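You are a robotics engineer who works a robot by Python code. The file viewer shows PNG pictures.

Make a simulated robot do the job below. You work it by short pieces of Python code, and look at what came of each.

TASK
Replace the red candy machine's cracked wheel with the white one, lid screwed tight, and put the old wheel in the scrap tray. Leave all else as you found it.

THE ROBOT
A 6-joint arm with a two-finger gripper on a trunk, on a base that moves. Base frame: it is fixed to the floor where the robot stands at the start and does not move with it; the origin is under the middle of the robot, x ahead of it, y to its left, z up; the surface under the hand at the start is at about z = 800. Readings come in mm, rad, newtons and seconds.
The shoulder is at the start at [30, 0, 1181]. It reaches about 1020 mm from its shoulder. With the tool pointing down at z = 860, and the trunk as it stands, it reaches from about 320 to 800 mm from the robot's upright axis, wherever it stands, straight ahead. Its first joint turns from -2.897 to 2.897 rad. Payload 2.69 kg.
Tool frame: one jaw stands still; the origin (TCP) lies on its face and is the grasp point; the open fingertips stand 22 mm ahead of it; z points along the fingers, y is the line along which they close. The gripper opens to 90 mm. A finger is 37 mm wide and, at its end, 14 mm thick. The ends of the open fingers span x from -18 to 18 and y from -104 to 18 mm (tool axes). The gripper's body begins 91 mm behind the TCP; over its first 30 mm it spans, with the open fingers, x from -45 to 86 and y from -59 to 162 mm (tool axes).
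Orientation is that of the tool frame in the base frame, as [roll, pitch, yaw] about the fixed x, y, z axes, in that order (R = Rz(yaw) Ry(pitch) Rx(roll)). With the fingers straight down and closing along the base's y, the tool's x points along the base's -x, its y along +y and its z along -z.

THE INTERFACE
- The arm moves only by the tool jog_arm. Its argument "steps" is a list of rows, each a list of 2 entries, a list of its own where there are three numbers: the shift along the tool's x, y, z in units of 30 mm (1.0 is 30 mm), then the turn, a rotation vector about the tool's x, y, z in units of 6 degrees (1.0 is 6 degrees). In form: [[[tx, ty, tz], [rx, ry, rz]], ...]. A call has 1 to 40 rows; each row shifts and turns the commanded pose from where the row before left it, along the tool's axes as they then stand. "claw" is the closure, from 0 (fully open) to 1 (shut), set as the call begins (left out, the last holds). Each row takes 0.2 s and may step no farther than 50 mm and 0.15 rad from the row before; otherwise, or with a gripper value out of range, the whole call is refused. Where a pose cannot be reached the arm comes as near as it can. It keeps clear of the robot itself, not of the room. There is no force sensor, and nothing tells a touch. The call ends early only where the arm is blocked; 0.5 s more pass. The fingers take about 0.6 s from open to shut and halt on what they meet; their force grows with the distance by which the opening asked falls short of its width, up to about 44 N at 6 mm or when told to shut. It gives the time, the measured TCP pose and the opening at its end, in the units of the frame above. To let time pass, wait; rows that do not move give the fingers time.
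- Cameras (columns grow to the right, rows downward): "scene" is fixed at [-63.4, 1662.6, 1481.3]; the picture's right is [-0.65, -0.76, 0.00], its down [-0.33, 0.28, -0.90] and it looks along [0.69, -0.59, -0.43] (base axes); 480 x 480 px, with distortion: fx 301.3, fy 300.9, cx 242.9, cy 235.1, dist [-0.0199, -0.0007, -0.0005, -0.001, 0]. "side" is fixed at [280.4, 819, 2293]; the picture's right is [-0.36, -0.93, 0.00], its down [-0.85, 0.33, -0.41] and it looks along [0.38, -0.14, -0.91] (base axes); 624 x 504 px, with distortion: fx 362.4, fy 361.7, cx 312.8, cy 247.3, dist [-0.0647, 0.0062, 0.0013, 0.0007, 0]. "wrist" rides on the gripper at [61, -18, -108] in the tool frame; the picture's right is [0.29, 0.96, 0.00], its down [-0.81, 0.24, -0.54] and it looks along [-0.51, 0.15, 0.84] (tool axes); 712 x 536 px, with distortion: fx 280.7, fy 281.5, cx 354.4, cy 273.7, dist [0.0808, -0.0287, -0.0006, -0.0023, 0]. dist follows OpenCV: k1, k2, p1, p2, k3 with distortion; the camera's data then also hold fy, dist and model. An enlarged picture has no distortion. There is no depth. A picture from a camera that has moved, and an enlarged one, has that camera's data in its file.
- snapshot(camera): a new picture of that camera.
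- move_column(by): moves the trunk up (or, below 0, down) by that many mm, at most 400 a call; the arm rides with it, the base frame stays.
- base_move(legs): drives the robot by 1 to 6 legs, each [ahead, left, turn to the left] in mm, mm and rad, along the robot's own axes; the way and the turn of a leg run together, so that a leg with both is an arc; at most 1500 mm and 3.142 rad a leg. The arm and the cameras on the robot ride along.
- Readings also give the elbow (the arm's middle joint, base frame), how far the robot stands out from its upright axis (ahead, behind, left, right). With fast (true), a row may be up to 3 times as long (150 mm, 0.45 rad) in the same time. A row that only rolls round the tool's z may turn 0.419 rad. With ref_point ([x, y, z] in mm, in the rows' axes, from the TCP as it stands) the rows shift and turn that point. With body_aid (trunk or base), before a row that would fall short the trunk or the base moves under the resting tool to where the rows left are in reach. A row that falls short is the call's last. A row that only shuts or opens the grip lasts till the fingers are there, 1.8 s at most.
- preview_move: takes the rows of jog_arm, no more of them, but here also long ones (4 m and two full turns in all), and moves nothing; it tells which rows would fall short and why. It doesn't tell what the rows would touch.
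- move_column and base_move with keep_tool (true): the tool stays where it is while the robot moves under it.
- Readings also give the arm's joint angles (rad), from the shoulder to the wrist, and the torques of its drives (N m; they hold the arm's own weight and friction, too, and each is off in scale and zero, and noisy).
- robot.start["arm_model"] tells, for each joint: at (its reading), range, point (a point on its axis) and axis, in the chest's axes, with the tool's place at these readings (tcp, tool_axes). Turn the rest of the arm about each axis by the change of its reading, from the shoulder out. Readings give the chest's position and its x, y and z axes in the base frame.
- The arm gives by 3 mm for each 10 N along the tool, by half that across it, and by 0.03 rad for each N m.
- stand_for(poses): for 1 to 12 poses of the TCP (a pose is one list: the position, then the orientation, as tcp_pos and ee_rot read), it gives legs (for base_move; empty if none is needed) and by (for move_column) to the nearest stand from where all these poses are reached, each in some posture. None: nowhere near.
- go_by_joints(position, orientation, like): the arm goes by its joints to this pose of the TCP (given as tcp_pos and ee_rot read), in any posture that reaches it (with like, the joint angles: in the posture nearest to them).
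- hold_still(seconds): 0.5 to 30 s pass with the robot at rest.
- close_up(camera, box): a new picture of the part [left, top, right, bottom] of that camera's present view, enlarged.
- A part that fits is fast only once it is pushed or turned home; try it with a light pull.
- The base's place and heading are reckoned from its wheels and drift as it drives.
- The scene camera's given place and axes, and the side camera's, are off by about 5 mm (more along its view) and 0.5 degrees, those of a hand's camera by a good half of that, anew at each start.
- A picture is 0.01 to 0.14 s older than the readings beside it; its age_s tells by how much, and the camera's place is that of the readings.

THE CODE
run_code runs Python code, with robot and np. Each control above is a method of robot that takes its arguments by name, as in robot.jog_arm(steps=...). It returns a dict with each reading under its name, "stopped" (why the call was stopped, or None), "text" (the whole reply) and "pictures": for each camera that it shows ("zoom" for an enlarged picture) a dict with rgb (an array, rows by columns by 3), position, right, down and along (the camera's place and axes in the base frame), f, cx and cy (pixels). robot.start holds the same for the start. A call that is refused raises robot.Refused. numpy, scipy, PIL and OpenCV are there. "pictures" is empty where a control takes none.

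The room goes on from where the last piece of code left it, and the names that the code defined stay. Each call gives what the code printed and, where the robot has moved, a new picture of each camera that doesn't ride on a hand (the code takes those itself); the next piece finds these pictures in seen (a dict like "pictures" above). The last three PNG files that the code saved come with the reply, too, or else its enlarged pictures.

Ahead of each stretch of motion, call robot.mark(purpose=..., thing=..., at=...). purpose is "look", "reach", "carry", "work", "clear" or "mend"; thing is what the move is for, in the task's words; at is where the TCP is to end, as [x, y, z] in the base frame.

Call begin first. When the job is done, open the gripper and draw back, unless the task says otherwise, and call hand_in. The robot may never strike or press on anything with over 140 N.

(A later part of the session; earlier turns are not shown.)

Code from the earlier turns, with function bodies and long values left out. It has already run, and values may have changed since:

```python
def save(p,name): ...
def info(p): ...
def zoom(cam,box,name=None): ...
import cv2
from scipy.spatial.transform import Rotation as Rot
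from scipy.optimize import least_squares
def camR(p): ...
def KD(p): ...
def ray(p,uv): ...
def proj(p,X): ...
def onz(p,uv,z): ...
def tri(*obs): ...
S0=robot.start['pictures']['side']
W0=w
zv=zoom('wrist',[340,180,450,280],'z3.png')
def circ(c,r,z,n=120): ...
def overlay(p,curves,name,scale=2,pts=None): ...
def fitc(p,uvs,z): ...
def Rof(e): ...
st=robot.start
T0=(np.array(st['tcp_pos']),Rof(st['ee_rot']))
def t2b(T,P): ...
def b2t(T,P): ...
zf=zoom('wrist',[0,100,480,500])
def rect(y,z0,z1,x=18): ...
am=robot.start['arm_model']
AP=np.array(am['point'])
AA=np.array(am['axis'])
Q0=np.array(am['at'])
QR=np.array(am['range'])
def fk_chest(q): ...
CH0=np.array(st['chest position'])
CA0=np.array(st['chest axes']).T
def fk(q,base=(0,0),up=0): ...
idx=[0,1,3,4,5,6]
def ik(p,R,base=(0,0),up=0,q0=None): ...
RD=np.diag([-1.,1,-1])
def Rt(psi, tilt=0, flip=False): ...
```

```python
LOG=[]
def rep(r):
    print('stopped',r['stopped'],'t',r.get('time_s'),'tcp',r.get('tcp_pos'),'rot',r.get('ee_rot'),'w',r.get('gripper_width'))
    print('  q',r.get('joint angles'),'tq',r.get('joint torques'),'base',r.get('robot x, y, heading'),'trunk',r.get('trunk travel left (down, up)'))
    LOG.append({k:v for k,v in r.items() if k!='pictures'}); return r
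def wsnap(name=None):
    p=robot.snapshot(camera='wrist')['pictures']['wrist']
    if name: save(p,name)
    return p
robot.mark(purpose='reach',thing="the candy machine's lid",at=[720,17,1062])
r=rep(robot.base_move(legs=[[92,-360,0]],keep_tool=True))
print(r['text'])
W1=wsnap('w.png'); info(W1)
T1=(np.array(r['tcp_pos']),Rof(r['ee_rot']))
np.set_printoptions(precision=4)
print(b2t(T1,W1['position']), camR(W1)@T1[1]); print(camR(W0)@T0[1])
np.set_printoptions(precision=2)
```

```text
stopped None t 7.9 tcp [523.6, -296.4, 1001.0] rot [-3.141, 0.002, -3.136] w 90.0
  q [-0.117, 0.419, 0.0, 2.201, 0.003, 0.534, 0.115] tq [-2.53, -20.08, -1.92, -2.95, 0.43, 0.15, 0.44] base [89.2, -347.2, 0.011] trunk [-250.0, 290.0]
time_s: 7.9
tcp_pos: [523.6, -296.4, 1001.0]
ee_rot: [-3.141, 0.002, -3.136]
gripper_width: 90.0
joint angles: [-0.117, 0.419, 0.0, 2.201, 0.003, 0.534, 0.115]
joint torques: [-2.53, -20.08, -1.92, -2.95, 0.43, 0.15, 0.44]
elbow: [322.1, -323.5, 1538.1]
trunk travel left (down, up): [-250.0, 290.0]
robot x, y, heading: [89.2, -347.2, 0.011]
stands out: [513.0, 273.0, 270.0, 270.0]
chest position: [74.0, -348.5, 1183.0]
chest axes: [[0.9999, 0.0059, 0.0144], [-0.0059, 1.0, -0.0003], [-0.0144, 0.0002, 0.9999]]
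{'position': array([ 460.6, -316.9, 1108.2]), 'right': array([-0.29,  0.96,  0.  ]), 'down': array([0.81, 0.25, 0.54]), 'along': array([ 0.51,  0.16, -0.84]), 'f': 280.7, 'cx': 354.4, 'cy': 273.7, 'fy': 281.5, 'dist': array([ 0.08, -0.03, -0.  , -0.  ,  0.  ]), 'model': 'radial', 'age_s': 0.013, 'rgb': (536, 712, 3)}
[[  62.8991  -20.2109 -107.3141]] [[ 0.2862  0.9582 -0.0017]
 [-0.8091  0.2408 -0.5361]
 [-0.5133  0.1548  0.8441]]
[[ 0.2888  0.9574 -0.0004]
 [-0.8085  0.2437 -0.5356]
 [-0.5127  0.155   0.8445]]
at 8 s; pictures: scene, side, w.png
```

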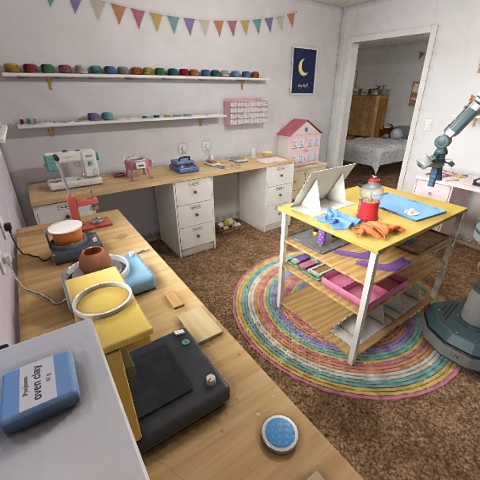

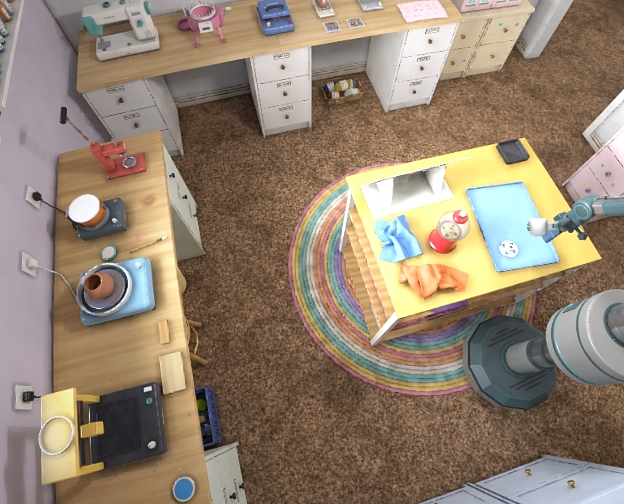

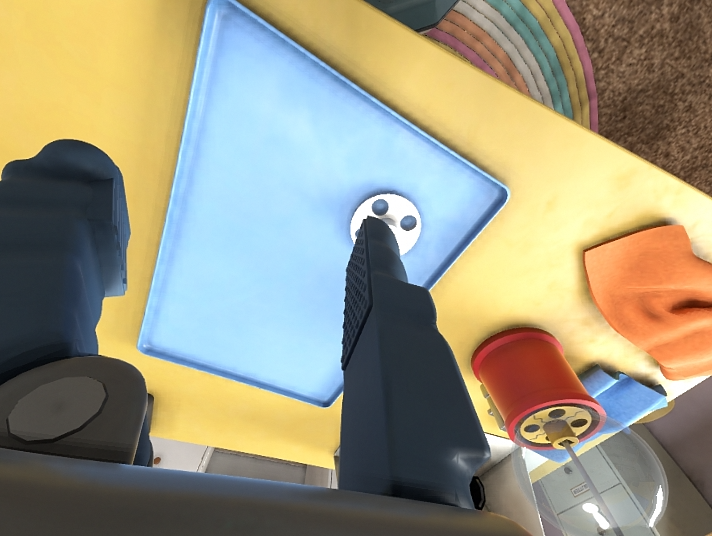

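```python
from scipy.interpolate import CubicSpline, PchipInterpolator
from scipy.spatial.transform import RotationSpline, Slerp
CT=np.array([61.6,-18.3,-107.6])
RC=Rot.from_matrix([camR(W1)@T1[1],camR(W0)@T0[1]]).mean().as_matrix()   # rows: camera axes in tool
def Tcam(p):
    R=camR(p).T@RC; return (np.array(p['position'])-R@CT,R)
def here():
    return Tcam(wsnap())
def path(T,wps,vmax=42,wmax=0.135,nmin=2,ref=np.zeros(3)):
    Ps=[T[0]+T[1]@ref]+[np.array(p,float)+R@ref for p,R in wps]; Rs=[T[1]]+[R for p,R in wps]
    d=[max(np.linalg.norm(Ps[i+1]-Ps[i])/vmax,Rot.from_matrix(Rs[i+1]@Rs[i].T).magnitude()/wmax,1e-3) for i in range(len(wps))]
    s=np.r_[0,np.cumsum(d)]
    if len(wps)>1: fp=PchipInterpolator(s,np.array(Ps))
    else: fp=lambda u: Ps[0]+np.outer(u/s[-1],Ps[1]-Ps[0])
    fr=Slerp(s,Rot.from_matrix(Rs))
    n=max(nmin,int(np.ceil(s[-1])))
    while True:
        k=np.arange(n)+.5; v=np.minimum(1,np.minimum(k,n-k)/2.5); u=np.clip(np.cumsum(v)/v.sum()*s[-1],0,s[-1])
        RR=fr(u).as_matrix(); P=fp(u)-RR@ref
        rows=[];p0,R0=T;ok=True
        for p,R in zip(P,RR):
            t=R0.T@(p-p0); w_=Rot.from_matrix(R0.T@R).as_rotvec()
            if np.linalg.norm(t)>min(49,vmax*1.12) or np.linalg.norm(w_)>min(.148,wmax*1.08): ok=False
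            rows.append([list(map(float,t/30)),list(map(float,np.degrees(w_)/6))]); p0,R0=p,R
        if ok: return rows
        n+=1
def ypr(R):
    return np.degrees(Rot.from_matrix(R@RD).as_euler('xyz'))
SN=[]
def after(r,name='w.png'):
    rep(r); p=wsnap(name); T=Tcam(p); SN.append(dict(p=p,T=T,r=LOG[-1]))
    print('  #',len(SN)-1,'cam-based tcp',T[0],'tilt/yaw',ypr(T[1]),'read-cam',np.array(r['tcp_pos'])-T[0]); return p
def go(wps,claw=None,T=None,pre=False,name='w.png',extra=None,**kw):
    T=here() if T is None else T
    rows=path(T,wps,**kw)
    pv=robot.preview_move(steps=rows[:40])
    print(len(rows),'rows; preview:',pv['text'][:300])
    if pre: return rows
    a=dict(steps=rows); a.update(extra or {})
    if claw is not None: a['claw']=claw
    return after(robot.jog_arm(**a),name)
SN.append(dict(p=W1,T=Tcam(W1),r=LOG[-1])); print(SN[0]['T'][0],Tcam(W0)[0])
zw1=zoom('wrist',[465,315,695,536])
rows=go([([640,-110,1100],Rt(-65))],pre=True)
```

```text
[ 522.35 -298.32 1000.73] [ 523.39 -311.76 1001.9 ]
11 rows; preview: every row is in reach
at 8 s; pictures: scene, side, 027_zoom.png
```

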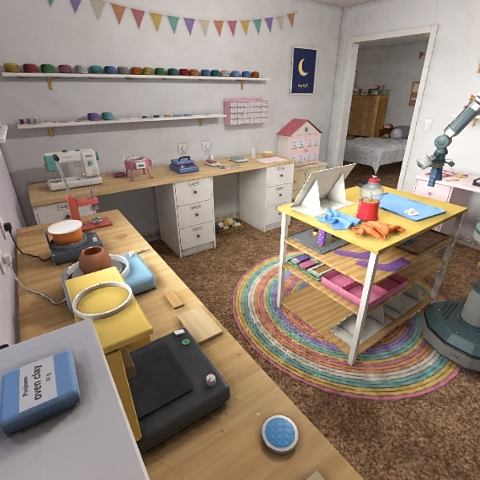

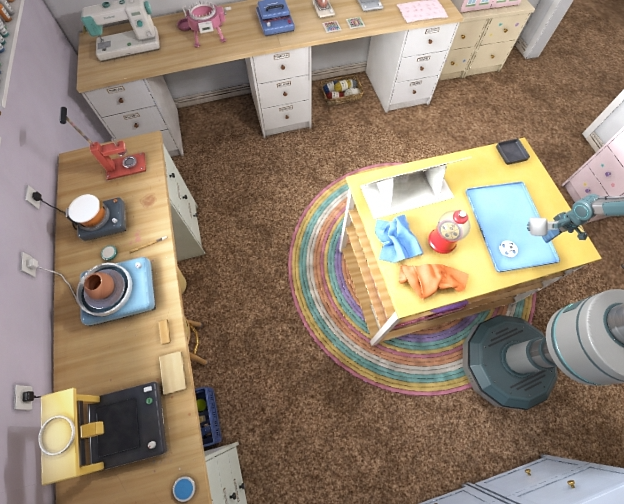

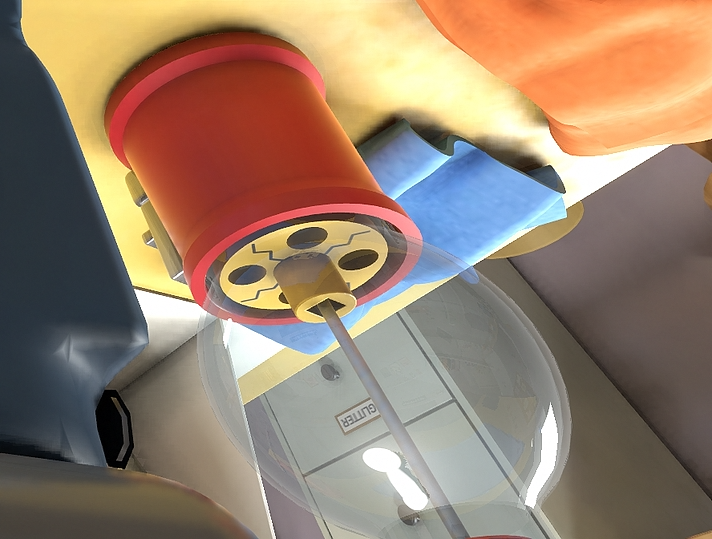

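```python
robot.mark(purpose='reach',thing="the candy machine's lid",at=[720,17,1062])
p=go([([585,-200,1070],Rt(-32)),([660,-85,1108],Rt(-72))],claw=0.42)
```

```text
12 rows; preview: every row is in reach
stopped None t 11.4 tcp [659.2, -83.4, 1106.7] rot [3.14, -0.003, 1.884] w 52.2
  q [-0.435, 0.632, 0.0, 1.454, 0.009, 1.066, 1.696] tq [-1.76, -27.29, -1.83, -5.81, 0.37, 0.07, 0.39] base [89.1, -347.1, 0.011] trunk [-250.0, 290.0]
  # 1 cam-based tcp [ 660.86  -85.31 1106.61] tilt/yaw [ -0.02  -0.02 -72.06] read-cam [-1.66  1.91  0.09]
at 11 s; pictures: scene, side, w.png
```

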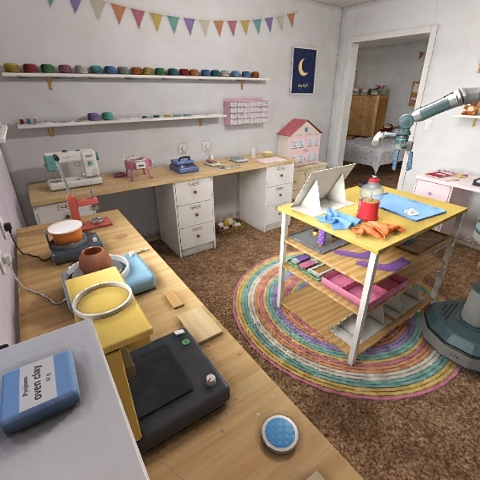

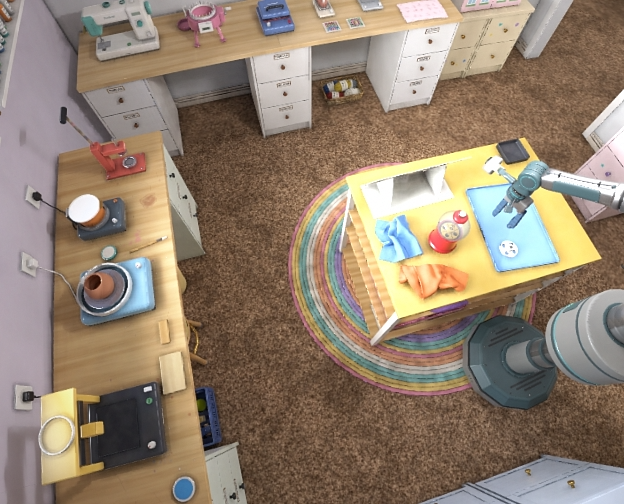

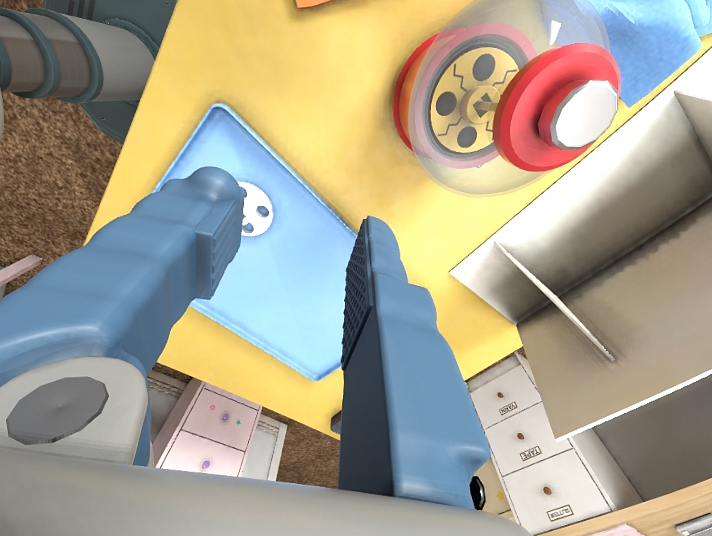

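```python
zA=zoom('wrist',[390,20,640,200],'z1.png')
zA2=zoom('wrist',[455,75,515,135],'z2.png')
zg=zoom('scene',[370,110,435,180],'z3.png')
info(zA);info(zA2)
```

```text
{'position': array([ 624.5,  -32.3, 1214.2]), 'right': array([0.82, 0.57, 0.  ]), 'down': array([ 0.48, -0.69,  0.54]), 'along': array([ 0.31, -0.44, -0.84]), 'f': 837.9, 'cx': -103.1, 'cy': 734.7, 'age_s': 0.02, 'rgb': (539, 712, 3)}
{'position': array([ 624.5,  -32.3, 1214.2]), 'right': array([0.82, 0.57, 0.  ]), 'down': array([ 0.48, -0.69,  0.54]), 'along': array([ 0.31, -0.44, -0.84]), 'f': 2642.0, 'cx': -835.4, 'cy': 1797.7, 'age_s': 0.02, 'rgb': (539, 712, 3)}
at 11 s; pictures: z1.png, z2.png, z3.png
```

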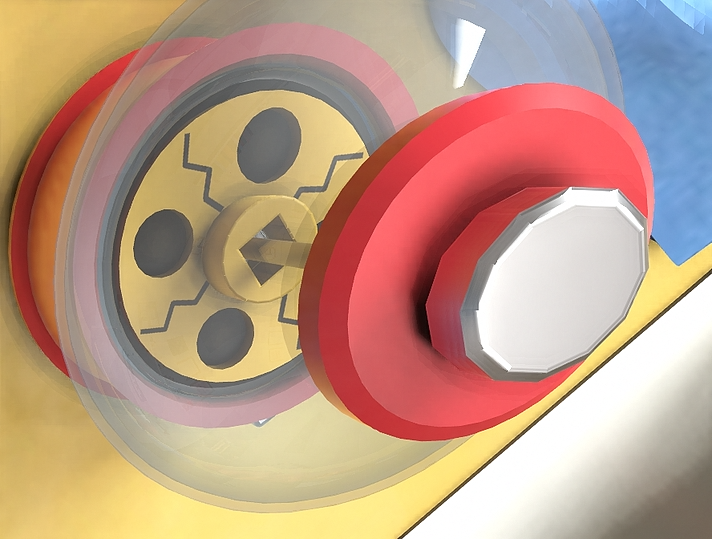

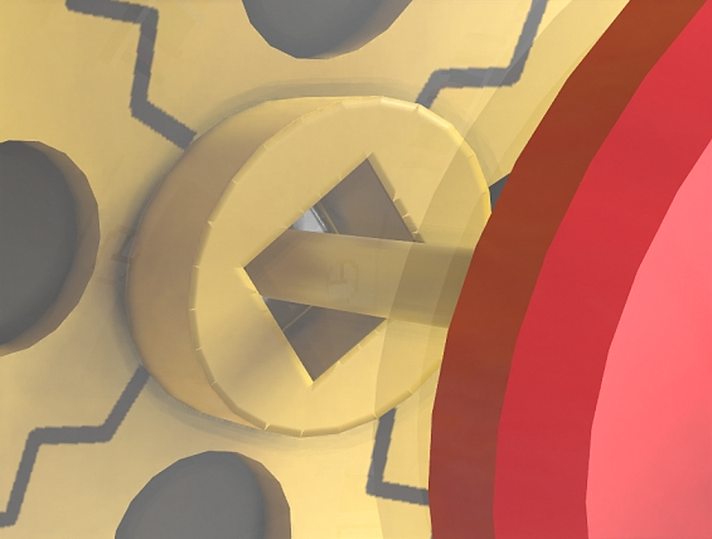

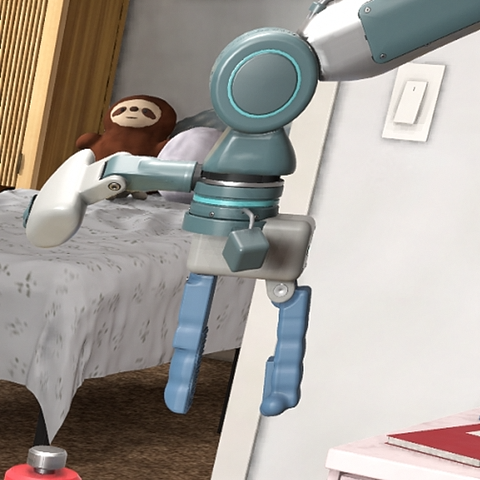

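```python
zg=zoom('scene',[388,143,416,175],'z3.png')
zf=zoom('wrist',[140,150,440,400],'z2.png')
X,e=tri((zw1,(326.5,307)),(zA2,(341,267)));print('hub top',X,e)
for a,b in [((307,238),(268.5,145)),((248,274),(226,339))]: pass
print('hole',tri((zw1,(307,238)),(zA,(163,243))),tri((zw1,(359,260)),(zA,(268.5,145))),tri((zw1,(248,274)),(zA,(226,339))))
for z in [920,924,928]: print(z,onz(zA2,(341,267),z),[onz(zA2,u,z)[:2] for u in [(372,152),(244,268),(313,382)]])
for z in [1048,1052,1056]: print(z,fitc(zA,[(570,206),(608,206),(634,228),(639,264),(624,306),(592,342),(551,368),(510,372),(483,350),(478,309),(496,262),(530,225)],z))
T=SN[1]['T']
overlay(zg,[t2b(T,rect(0,-22,22)),t2b(T,rect(-52,-22,22))],'z1.png')
```

```text
hub top [722.67  21.33 926.12] [0. 0.]
hole (array([700.28,   6.79, 906.51]), array([0.16, 0.16])) (array([708.17,  43.21, 906.97]), array([0.08, 0.08])) (array([737.  ,  -1.01, 906.  ]), array([0.38, 0.38]))
920 [724.76  22.47 920.  ] [array([719.97,  30.6 ]), array([717.13,  17.09]), array([729.99,  14.17])]
924 [723.4   21.72 924.  ] [array([718.67,  29.75]), array([715.87,  16.42]), array([728.56,  13.54])]
928 [722.04  20.98 928.  ] [array([717.37,  28.89]), array([714.61,  15.75]), array([727.12,  12.9 ])]
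1048 (array([727.5 ,  22.83,  13.18]), np.float64(0.37270714381472025))
1052 (array([725.02,  21.5 ,  12.86]), np.float64(0.36373705561221925))
1056 (array([722.54,  20.17,  12.54]), np.float64(0.3547669674531857))
at 11 s; pictures: z3.png, z2.png, z1.png
```

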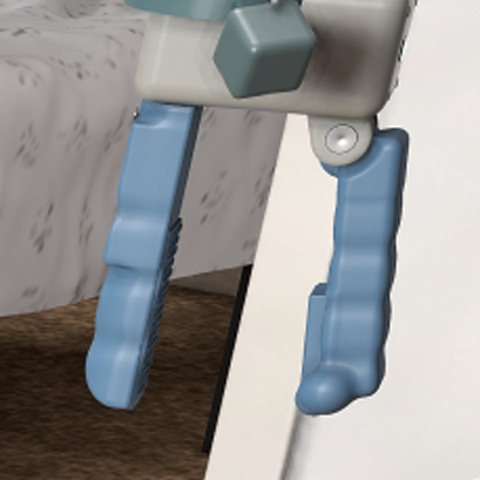

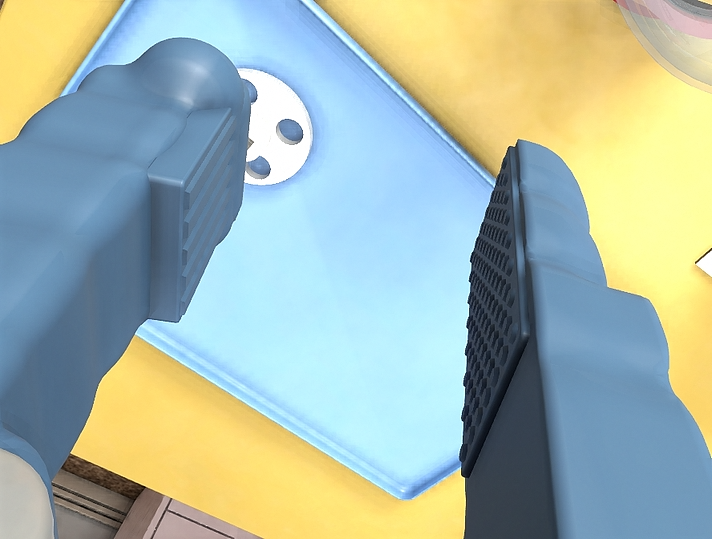

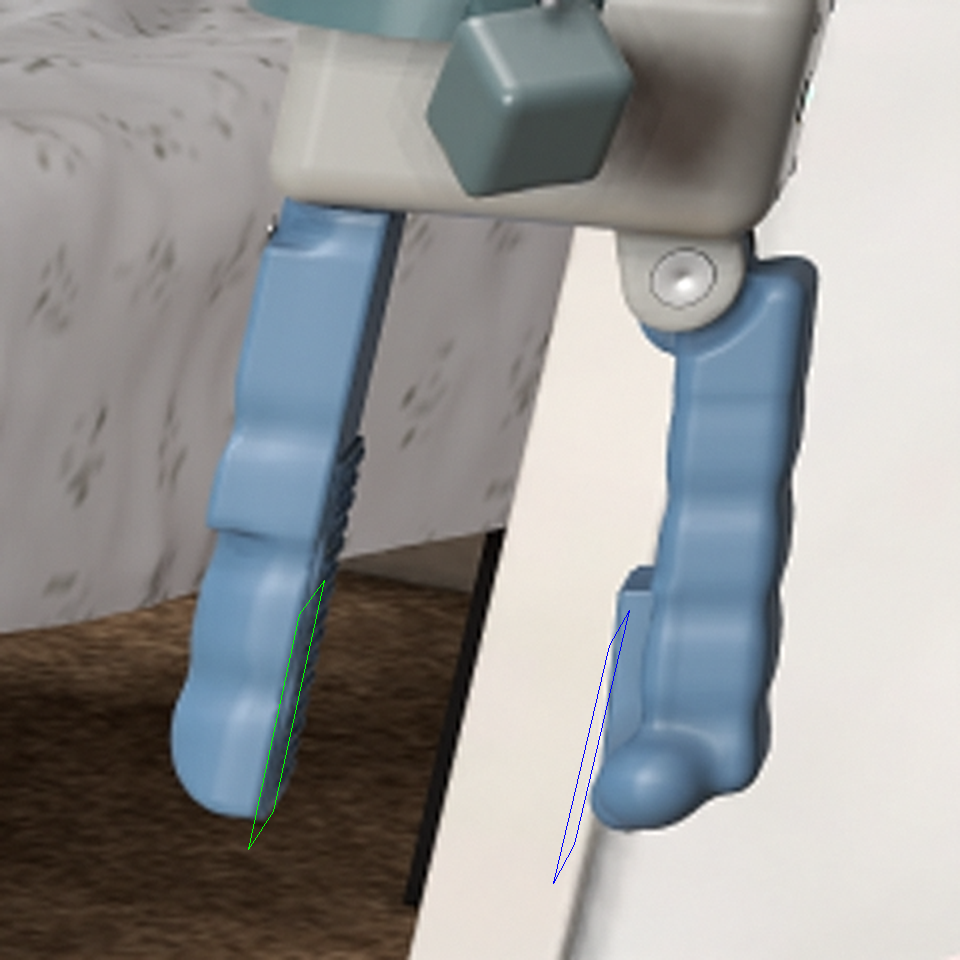

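```python
AX=np.array([722.6,21.0])
def fit_rz(p,uvs,ax,z0):
    def f(x):
        P=np.array([onz(p,uv,x[1])[:2] for uv in uvs]); return np.linalg.norm(P-ax,axis=1)-x[0]
    r=least_squares(f,[20,z0]); return r.x,np.abs(r.fun).max()
print('knob top',fit_rz(zA,[(570,206),(608,206),(634,228),(639,264),(624,306),(592,342),(551,368),(510,372),(483,350),(478,309),(496,262),(530,225)],AX,1055))
print('knob chamfer',fit_rz(zA,[(570,188),(617,189),(647,219),(650,266),(498,381),(466,357),(460,310),(481,257),(522,212)],AX,1055))
print('knob bottom',fit_rz(zA,[(428,304),(431,342),(445,257),(481,214)],AX,1045))
print('lid top',fit_rz(zA,[(351,330),(360,275),(385,220),(430,165),(490,125),(555,110),(610,125),(640,170),(365,390),(410,425),(460,427)],AX,1035))
print('lid edge',fit_rz(zA,[(318,330),(326,265),(350,205),(400,145),(470,100),(550,84),(610,100),(645,145),(335,395),(380,432),(440,440)],AX,1035))
print('lid bottom',fit_rz(zA,[(299,320),(305,265),(328,210),(370,155),(310,375)],AX,1025))
print('wheel',fit_rz(zA,[(119,270),(130,210),(165,150),(220,102),(280,89),(330,103),(362,135),(130,330),(170,372),(220,383),(270,372)],AX,906))
print('rim out',fit_rz(zA,[(74,290),(88,200),(135,115),(200,52),(290,24),(370,48),(410,100),(100,385),(200,428),(270,418)],AX,910))
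print('rim in',fit_rz(zA,[(99,280),(112,205),(150,135),(210,75),(290,55),(355,78),(390,120),(120,365),(200,402),(270,390)],AX,910))
zk2=zoom('scene',[362,173,386,197],'z2.png')
off=np.array([718.3,22.7,1061.1+1.0])-np.array([*AX,1055])
rings=[(12.6,1055),(14.5,1053.3),(14.5,1044),(25,1039),(29,1035),(29,1027),(26.5,1015),(26.5,1027)]
overlay(zk2,[circ(AX,*r)+off for r in rings],'z2.png')
overlay(zA,[circ(AX,*r) for r in rings],'z1.png')
```

```text
knob top (array([  12.58, 1055.38]), np.float64(0.987592050476545))
knob chamfer (array([  14.82, 1054.34]), np.float64(0.6409114997417671))
knob bottom (array([  16.1 , 1046.62]), np.float64(0.538002978620078))
lid top (array([  25.7 , 1038.18]), np.float64(1.2581267830132852))
lid edge (array([  29.86, 1032.74]), np.float64(0.678634857020846))
lid bottom (array([  30.26, 1024.9 ]), np.float64(0.22002679876605669))
wheel (array([ 40.17, 907.53]), np.float64(0.8848293814042236))
rim out (array([ 54.6 , 908.55]), np.float64(3.461963283537571))
rim in (array([ 47.01, 908.68]), np.float64(2.404359475165421))
at 11 s; pictures: z2.png, z1.png
```

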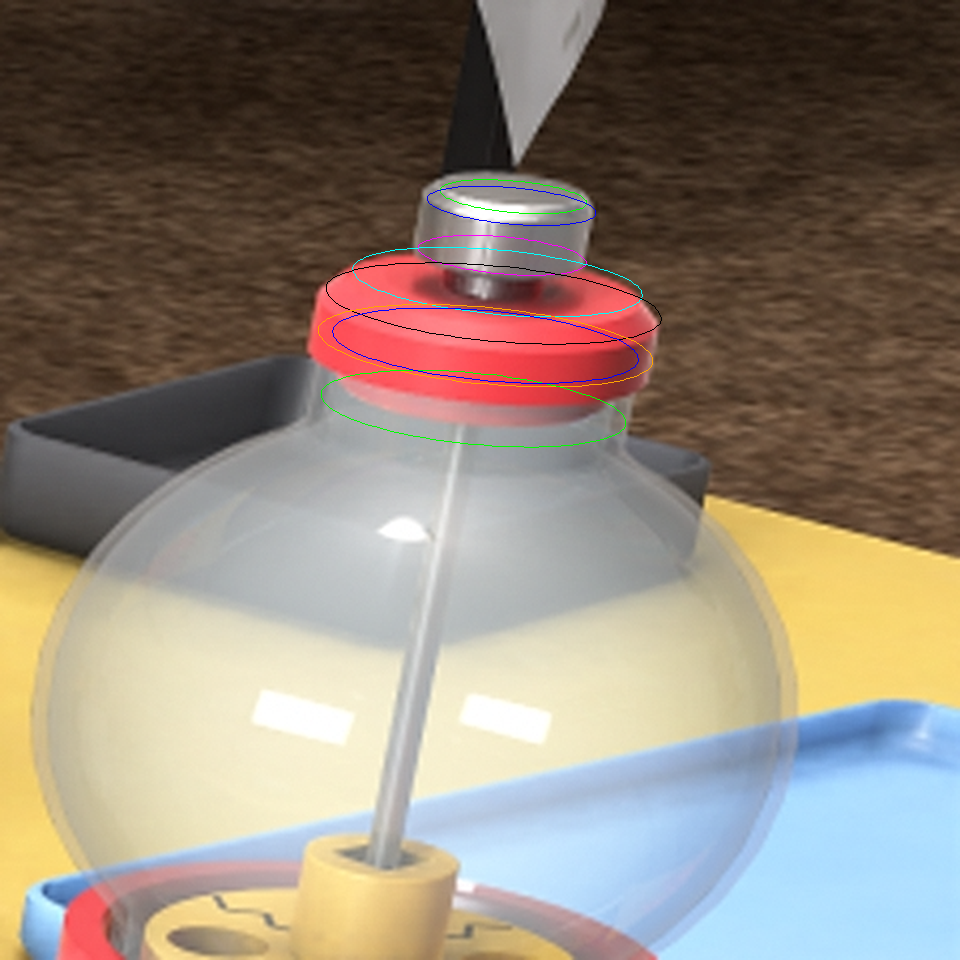

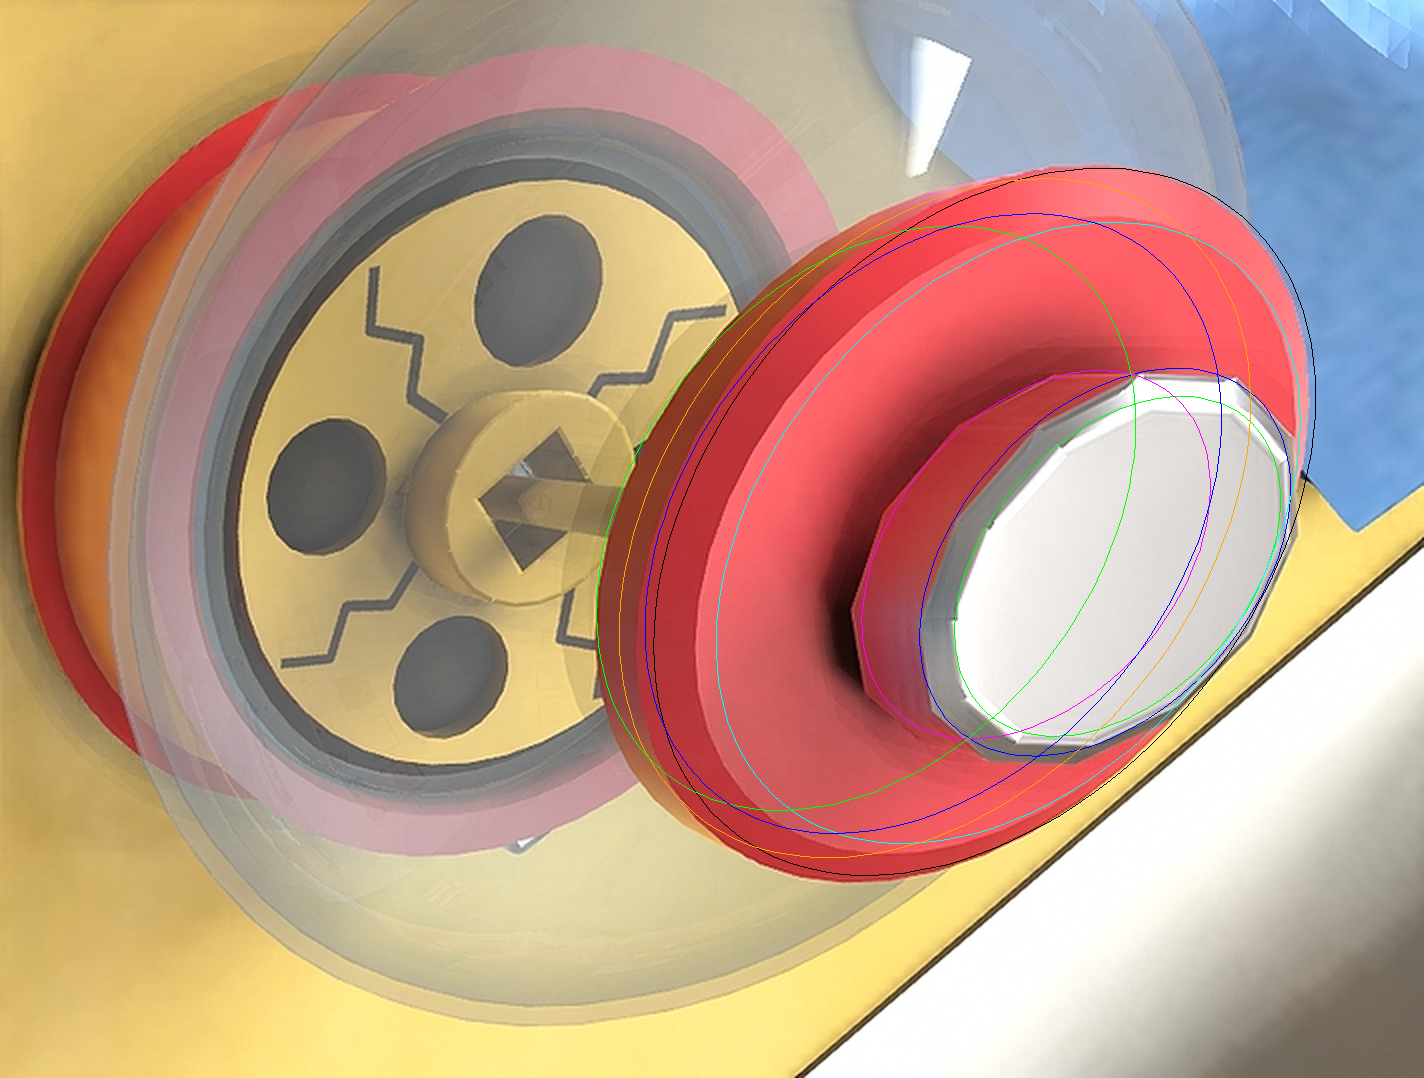

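```python
P=np.array([onz(zA,uv,1054.3)[:2] for uv in [(570,188),(617,189),(647,219),(650,266),(498,381),(466,357),(460,310),(481,257),(522,212)]])-AX
az=np.degrees(np.arctan2(P[:,1],P[:,0])); print(az%30)
v0=np.degrees(np.angle(np.exp(1j*np.radians(az*12)).mean()))/12; print('vertex az',v0)
# tool y heading = psi+90 must be a flat normal (v0+15 mod 30)
cands=[v0+15-90+30*k for k in range(-4,2)]; print(cands)
PSI0=min(cands,key=lambda c:abs(c+122)); print(PSI0)
def on_axis(ax,z,R,r): return np.array([ax[0],ax[1],z])+R@np.array([0,r,0.])
R=Rt(PSI0)
robot.mark(purpose='reach',thing="the lid's knob",at=list(on_axis(AX,1061,R,14.7)))
p=go([(on_axis(AX,1092,R,19),R)])
zB=zoom('wrist',[220,130,420,330],'z1.png')
```

```text
[17.99 17.4  15.93 16.2  20.63 19.92 18.38 17.44 16.87]
vertex az -12.154087301748516
[np.float64(-207.15408730174852), np.float64(-177.15408730174852), np.float64(-147.15408730174852), np.float64(-117.15408730174852), np.float64(-87.15408730174852), np.float64(-57.15408730174852)]
-117.15408730174852
8 rows; preview: every row is in reach
stopped None t 13.5 tcp [738.7, 12.8, 1092.2] rot [3.138, -0.001, 1.096] w 52.2
  q [-0.51, 0.976, 0.0, 0.85, 0.007, 1.321, 2.559] tq [-1.38, -33.25, -1.93, -6.55, 0.36, 0.15, 0.38] base [89.1, -347.1, 0.011] trunk [-250.0, 290.0]
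  # 2 cam-based tcp [ 740.09   11.42 1091.45] tilt/yaw [   0.12    0.18 -117.1 ] read-cam [-1.39  1.38  0.75]
at 13 s; pictures: scene, side, w.png, z1.png
```

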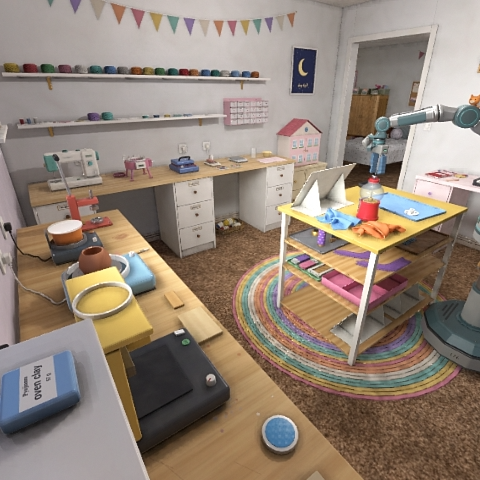

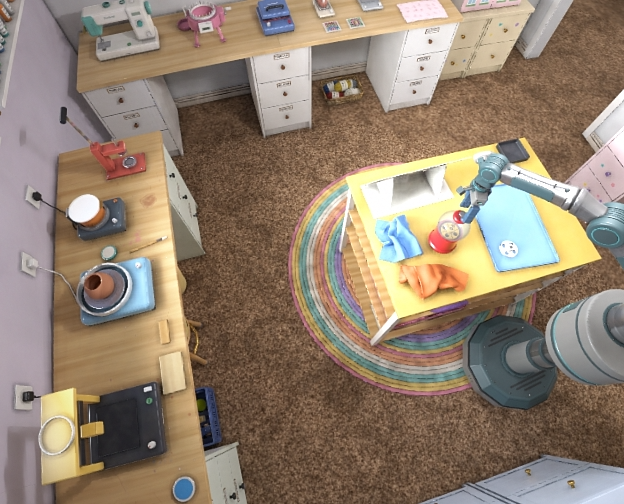

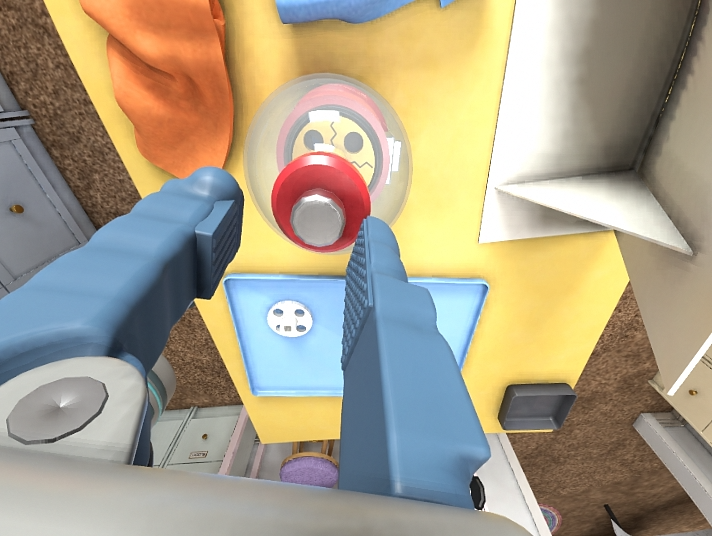

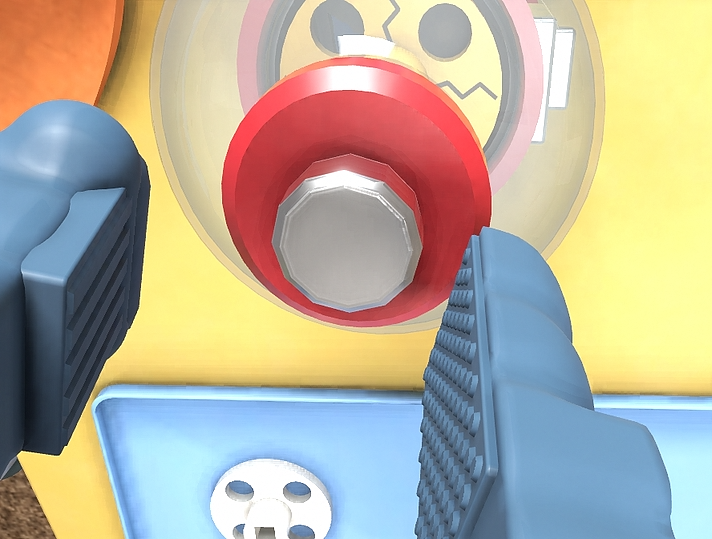

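```python
kv=[(345,170),(383,182),(411,209),(423,246),(414,281),(385,304),(346,312),(308,303),(281,278),(272,243),(281,207),(308,180)]
for z in [1052,1054.3,1056]: print(z,fitc(zB,kv,z))
kvA=[(570,188),(617,189),(647,219),(650,266),(498,381),(466,357),(460,310),(481,257),(522,212)]
for z in [1052,1054.3,1056]: print(z,fitc(zA,kvA,z))
zW=zoom('wrist',[255,290,325,345],'z1.png')
zS=zoom('wrist',[485,370,590,445],'z2.png')
zP=zoom('wrist',[310,205,420,380],'z3.png')
```

```text
1052 (array([721.4 ,  19.37,  15.28]), np.float64(0.5197595209870656))
1054.3 (array([721.87,  20.23,  15.04]), np.float64(0.5116382787637956))
1056 (array([722.22,  20.87,  14.87]), np.float64(0.5056356216724467))
1052 (array([724.5 ,  21.34,  15.2 ]), np.float64(0.17128597600727247))
1054.3 (array([723.08,  20.58,  14.98]), np.float64(0.16885713668767188))
1056 (array([722.03,  20.02,  14.82]), np.float64(0.1670619076492592))
at 13 s; pictures: z1.png, z2.png, z3.png
```

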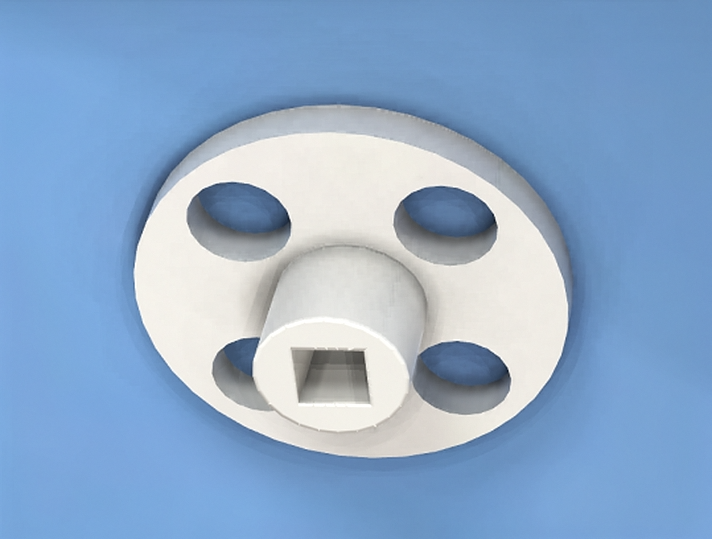

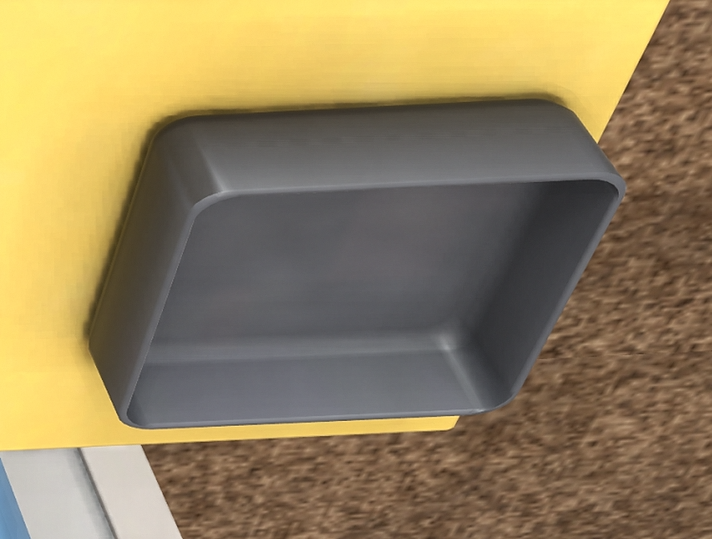

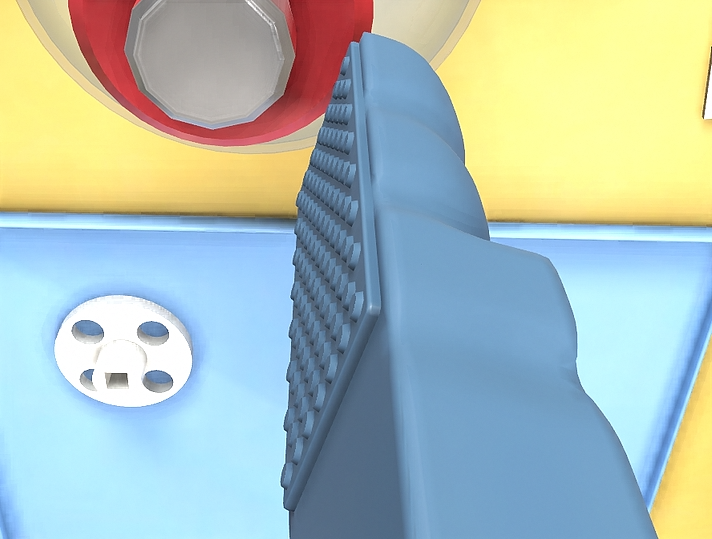

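```python
CT=np.array([61.1,-18.3,-107.8])
for s in SN: s['T']=Tcam(s['p'])
T=SN[2]['T']
def tray(p,uv,T):
    o,d=ray(p,uv); return b2t(T,o)[0],T[1].T@d
for nm,uv,x in [('tip near',(354,43),17.5),('root near',(373,312),17.5),('root far',(286,508),-17.5),('tip far',(299,198),-17.5),('fing tip',(363,33),18.5),('bump root near',(352,308),15.5),('bump root far',(282,480),-15.5),('bump tip near',(343,66),15.5)]:
    o,d=tray(zP,uv,T); print(nm,o+d*(x-o[0])/d[0])
# feature matching between wrist views
sift=cv2.SIFT_create(contrastThreshold=0.01)
def feats(p):
    g=cv2.cvtColor(p['rgb'],cv2.COLOR_RGB2GRAY); k,d=sift.detectAndCompute(g,None); return np.array([x.pt for x in k])-0.25,d
def matches(pa,pb):
    (ka,da),(kb,db)=feats(pa),feats(pb)
    m=cv2.BFMatcher().knnMatch(da,db,k=2); out=[]
    for a,b in m:
        if a.distance<0.8*b.distance:
            ua,ub=ka[a.queryIdx],kb[a.trainIdx]
            if np.linalg.norm(ua-ub)<3: continue
            X,e=tri((pa,ua),(pb,ub)); D=np.linalg.norm(X-pa['position'])
            if (X-pa['position'])@pa['along']>0 and e[0]/D<0.008 and X[2]>-100: out.append((ua,ub,X,e[0]/D))
    return out
for i,j in [(0,1),(1,2),(0,2)]:
    m=matches(SN[i]['p'],SN[j]['p']); print(i,j,len(m),np.median([x[3] for x in m])*1000)
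print('white',tri((zW,(239,222)),(zf,(289.5,131))),tri((zW,(445.5,225)),(zf,(289.5,131))))
```

```text
tip near [17.5  -0.41 11.58]
root near [ 17.5   -0.72 -49.84]
root far [-17.5    1.03 -42.6 ]
tip far [-17.5    1.01  24.23]
fing tip [18.5   0.73 13.89]
bump root near [ 15.5   -1.87 -47.32]
bump root far [-15.5   -0.07 -40.54]
bump tip near [15.5  -1.54  6.95]
0 1 1 1.241020911497387
1 2 9 1.665683940664113
0 2 3 1.8709267687378413
white (array([ 595.29, -188.66,  871.94]), array([12.17, 12.17])) (array([ 597.03, -231.32,  809.09]), array([0.16, 0.16]))
at 13 s; pictures: none, as the robot has not moved
```

```python
AX=np.array([722.2,20.5])
R=Rt(PSI0)
T=here()
rows=path(T,[(on_axis(AX,1068,R,17.5),R),(on_axis(AX,1060.5,R,14.9),R)],vmax=14)
Z=[[0,0,0],[0,0,0]]
rep(robot.jog_arm(steps=rows))
T=here(); print(T[0],b2t(T,[*AX,1054.3]))
zB2=zoom('wrist',[220,160,420,360],'z1.png')
zg=zoom('scene',[358,160,394,200],'z2.png')
```

```text
stopped None t 14.7 tcp [735.6, 14.4, 1061.2] rot [-3.138, 0.004, 1.099] w 52.2
  q [-0.513, 0.991, 0.0, 0.902, 0.01, 1.265, 2.56] tq [-2.31, -33.54, -1.82, -6.5, 0.37, 0.14, 0.42] base [89.1, -347.1, 0.011] trunk [-250.0, 290.0]
[ 734.37   14.44 1060.9 ] [[ -0.11 -13.56   6.66]]
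at 15 s; pictures: scene, side, z1.png, z2.png
```

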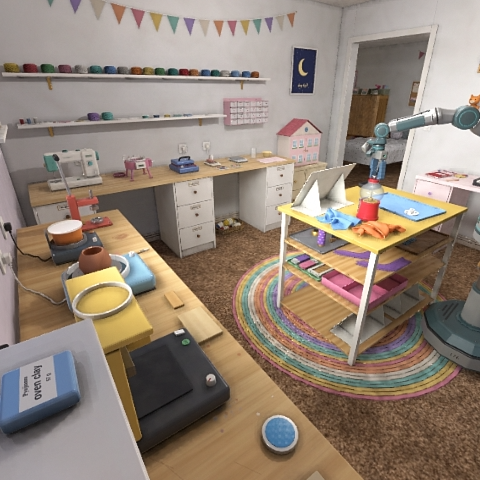

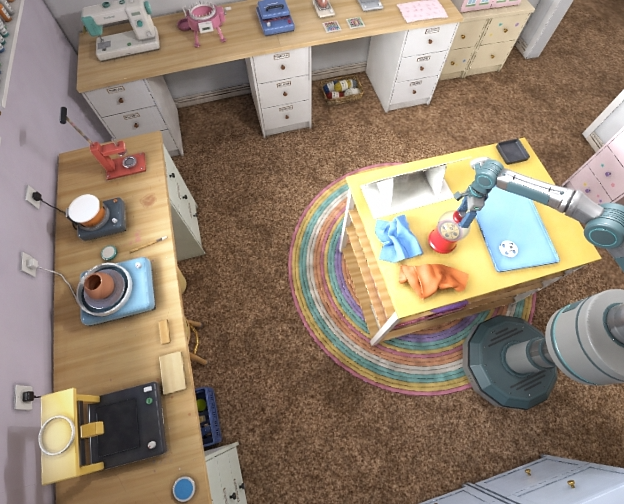

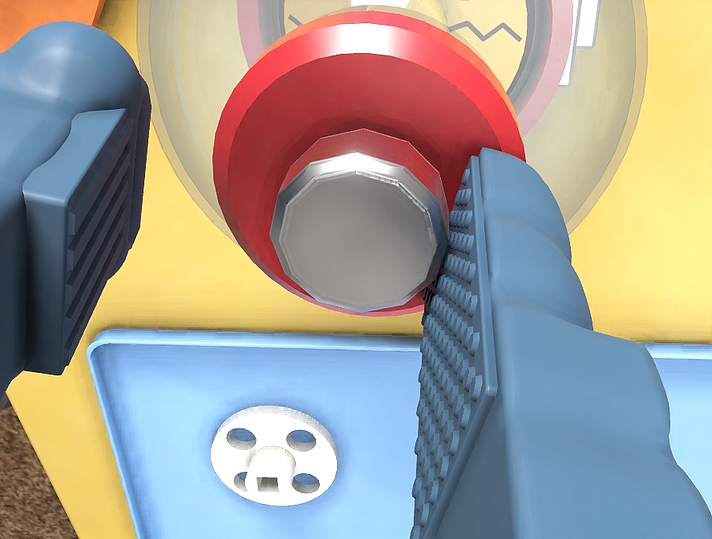

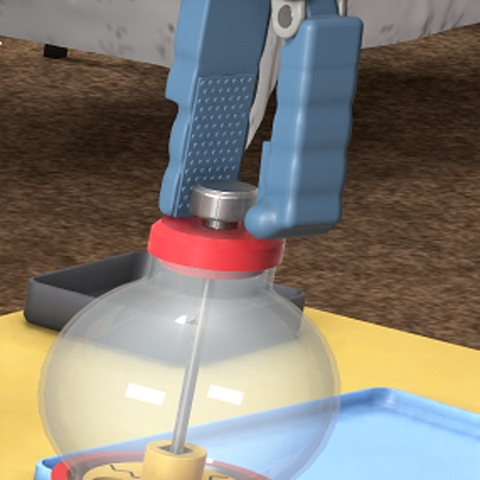

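```python
kv=[(358,152),(402,166),(435,196),(449,238),(438,277),(405,303),(360,312),(314,301),(281,275),(271,235),(281,193),(314,163)]
c,e=fitc(zB2,kv,1054.6); print(c,e,b2t(T,[c[0],c[1],1054.6]))
ref0=zoom('scene',[350,185,392,226])
robot.mark(purpose='work',thing="unscrew the lid",at=list(on_axis(AX,1062,Rt(PSI0+310),14.5)))
r=rep(robot.jog_arm(steps=[Z],claw=1.0))
T=here(); print(T[0],ypr(T[1]),b2t(T,[*AX,1054.3]))
zB3=zoom('wrist',[220,160,420,360],'z1.png')
```

```text
[720.94  21.49  14.94] 0.6404394397587101 [[  0.21 -15.13   6.37]]
stopped None t 15.4 tcp [734.4, 15.7, 1061.4] rot [3.137, 0.004, 1.099] w 28.3
  q [-0.517, 0.988, 0.0, 0.909, 0.003, 1.257, 2.564] tq [-1.13, -33.28, -1.94, -7.32, 0.26, -0.36, 0.38] base [89.1, -347.1, 0.011] trunk [-250.0, 290.0]
[ 734.57   14.35 1061.69] [   0.11   -0.24 -116.97] [[ -0.1  -13.83   7.37]]
at 15 s; pictures: scene, side, z1.png
```

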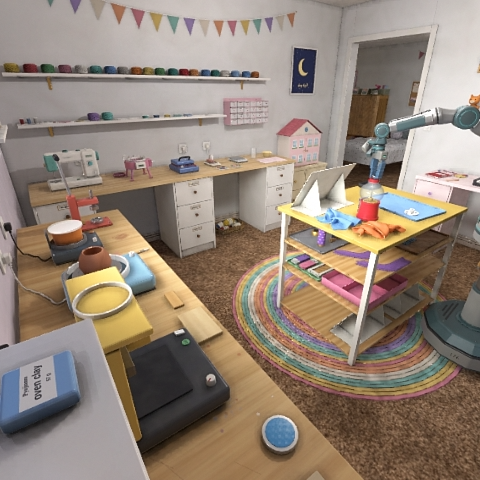

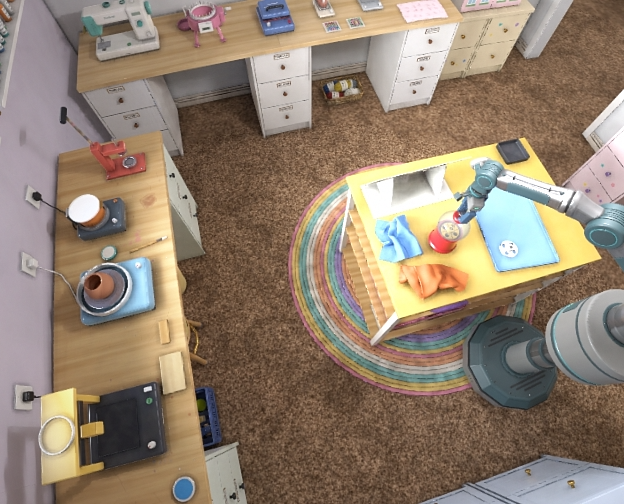

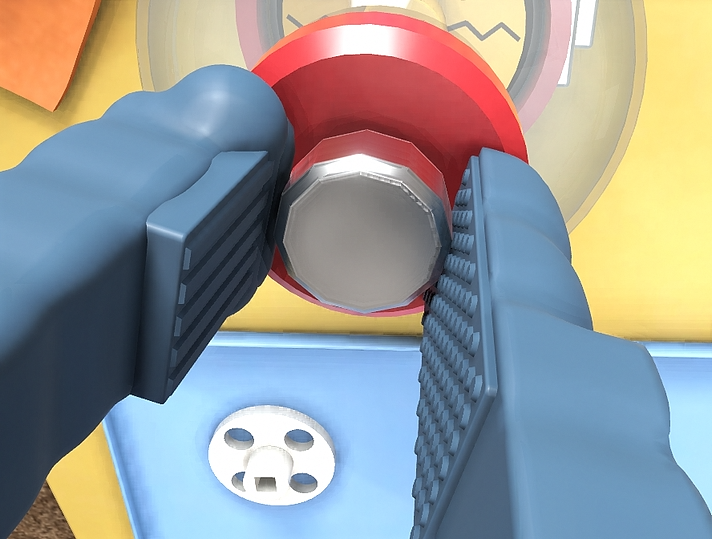

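```python
def turn_rows(deg,step=8,rise=0):
    n=int(np.ceil(abs(deg)/step)); 
    v=np.ones(n); 
    if n>3: v=np.r_[.5,np.ones(n-1),.5]
    v=v/v.sum()
    return [[[0,0,float(-rise*x/30)],[0,0,float(-deg*x/6)]] for x in v]   # deg>0: counter-clockwise from above
r=robot.jog_arm(steps=turn_rows(40,rise=0.3),ref_point=[0,-14.5,0]); p=after(r)
zB4=zoom('wrist',[220,100,420,330],'z1.png')
z=zoom('scene',[350,170,392,226],'z2.png')
```

```text
stopped None t 17.5 tcp [738.0, 24.6, 1061.5] rot [-3.141, 0.004, 1.793] w 28.3
  q [-0.525, 1.012, 0.0, 0.859, 0.005, 1.285, 1.88] tq [-2.02, -37.97, -1.94, -8.3, 0.18, -0.29, 0.47] base [89.1, -347.1, 0.011] trunk [-250.0, 290.0]
  # 3 cam-based tcp [ 737.71   23.13 1060.85] tilt/yaw [ -0.17  -0.29 -77.28] read-cam [0.29 1.47 0.65]
at 18 s; pictures: scene, side, w.png, z1.png, z2.png
```

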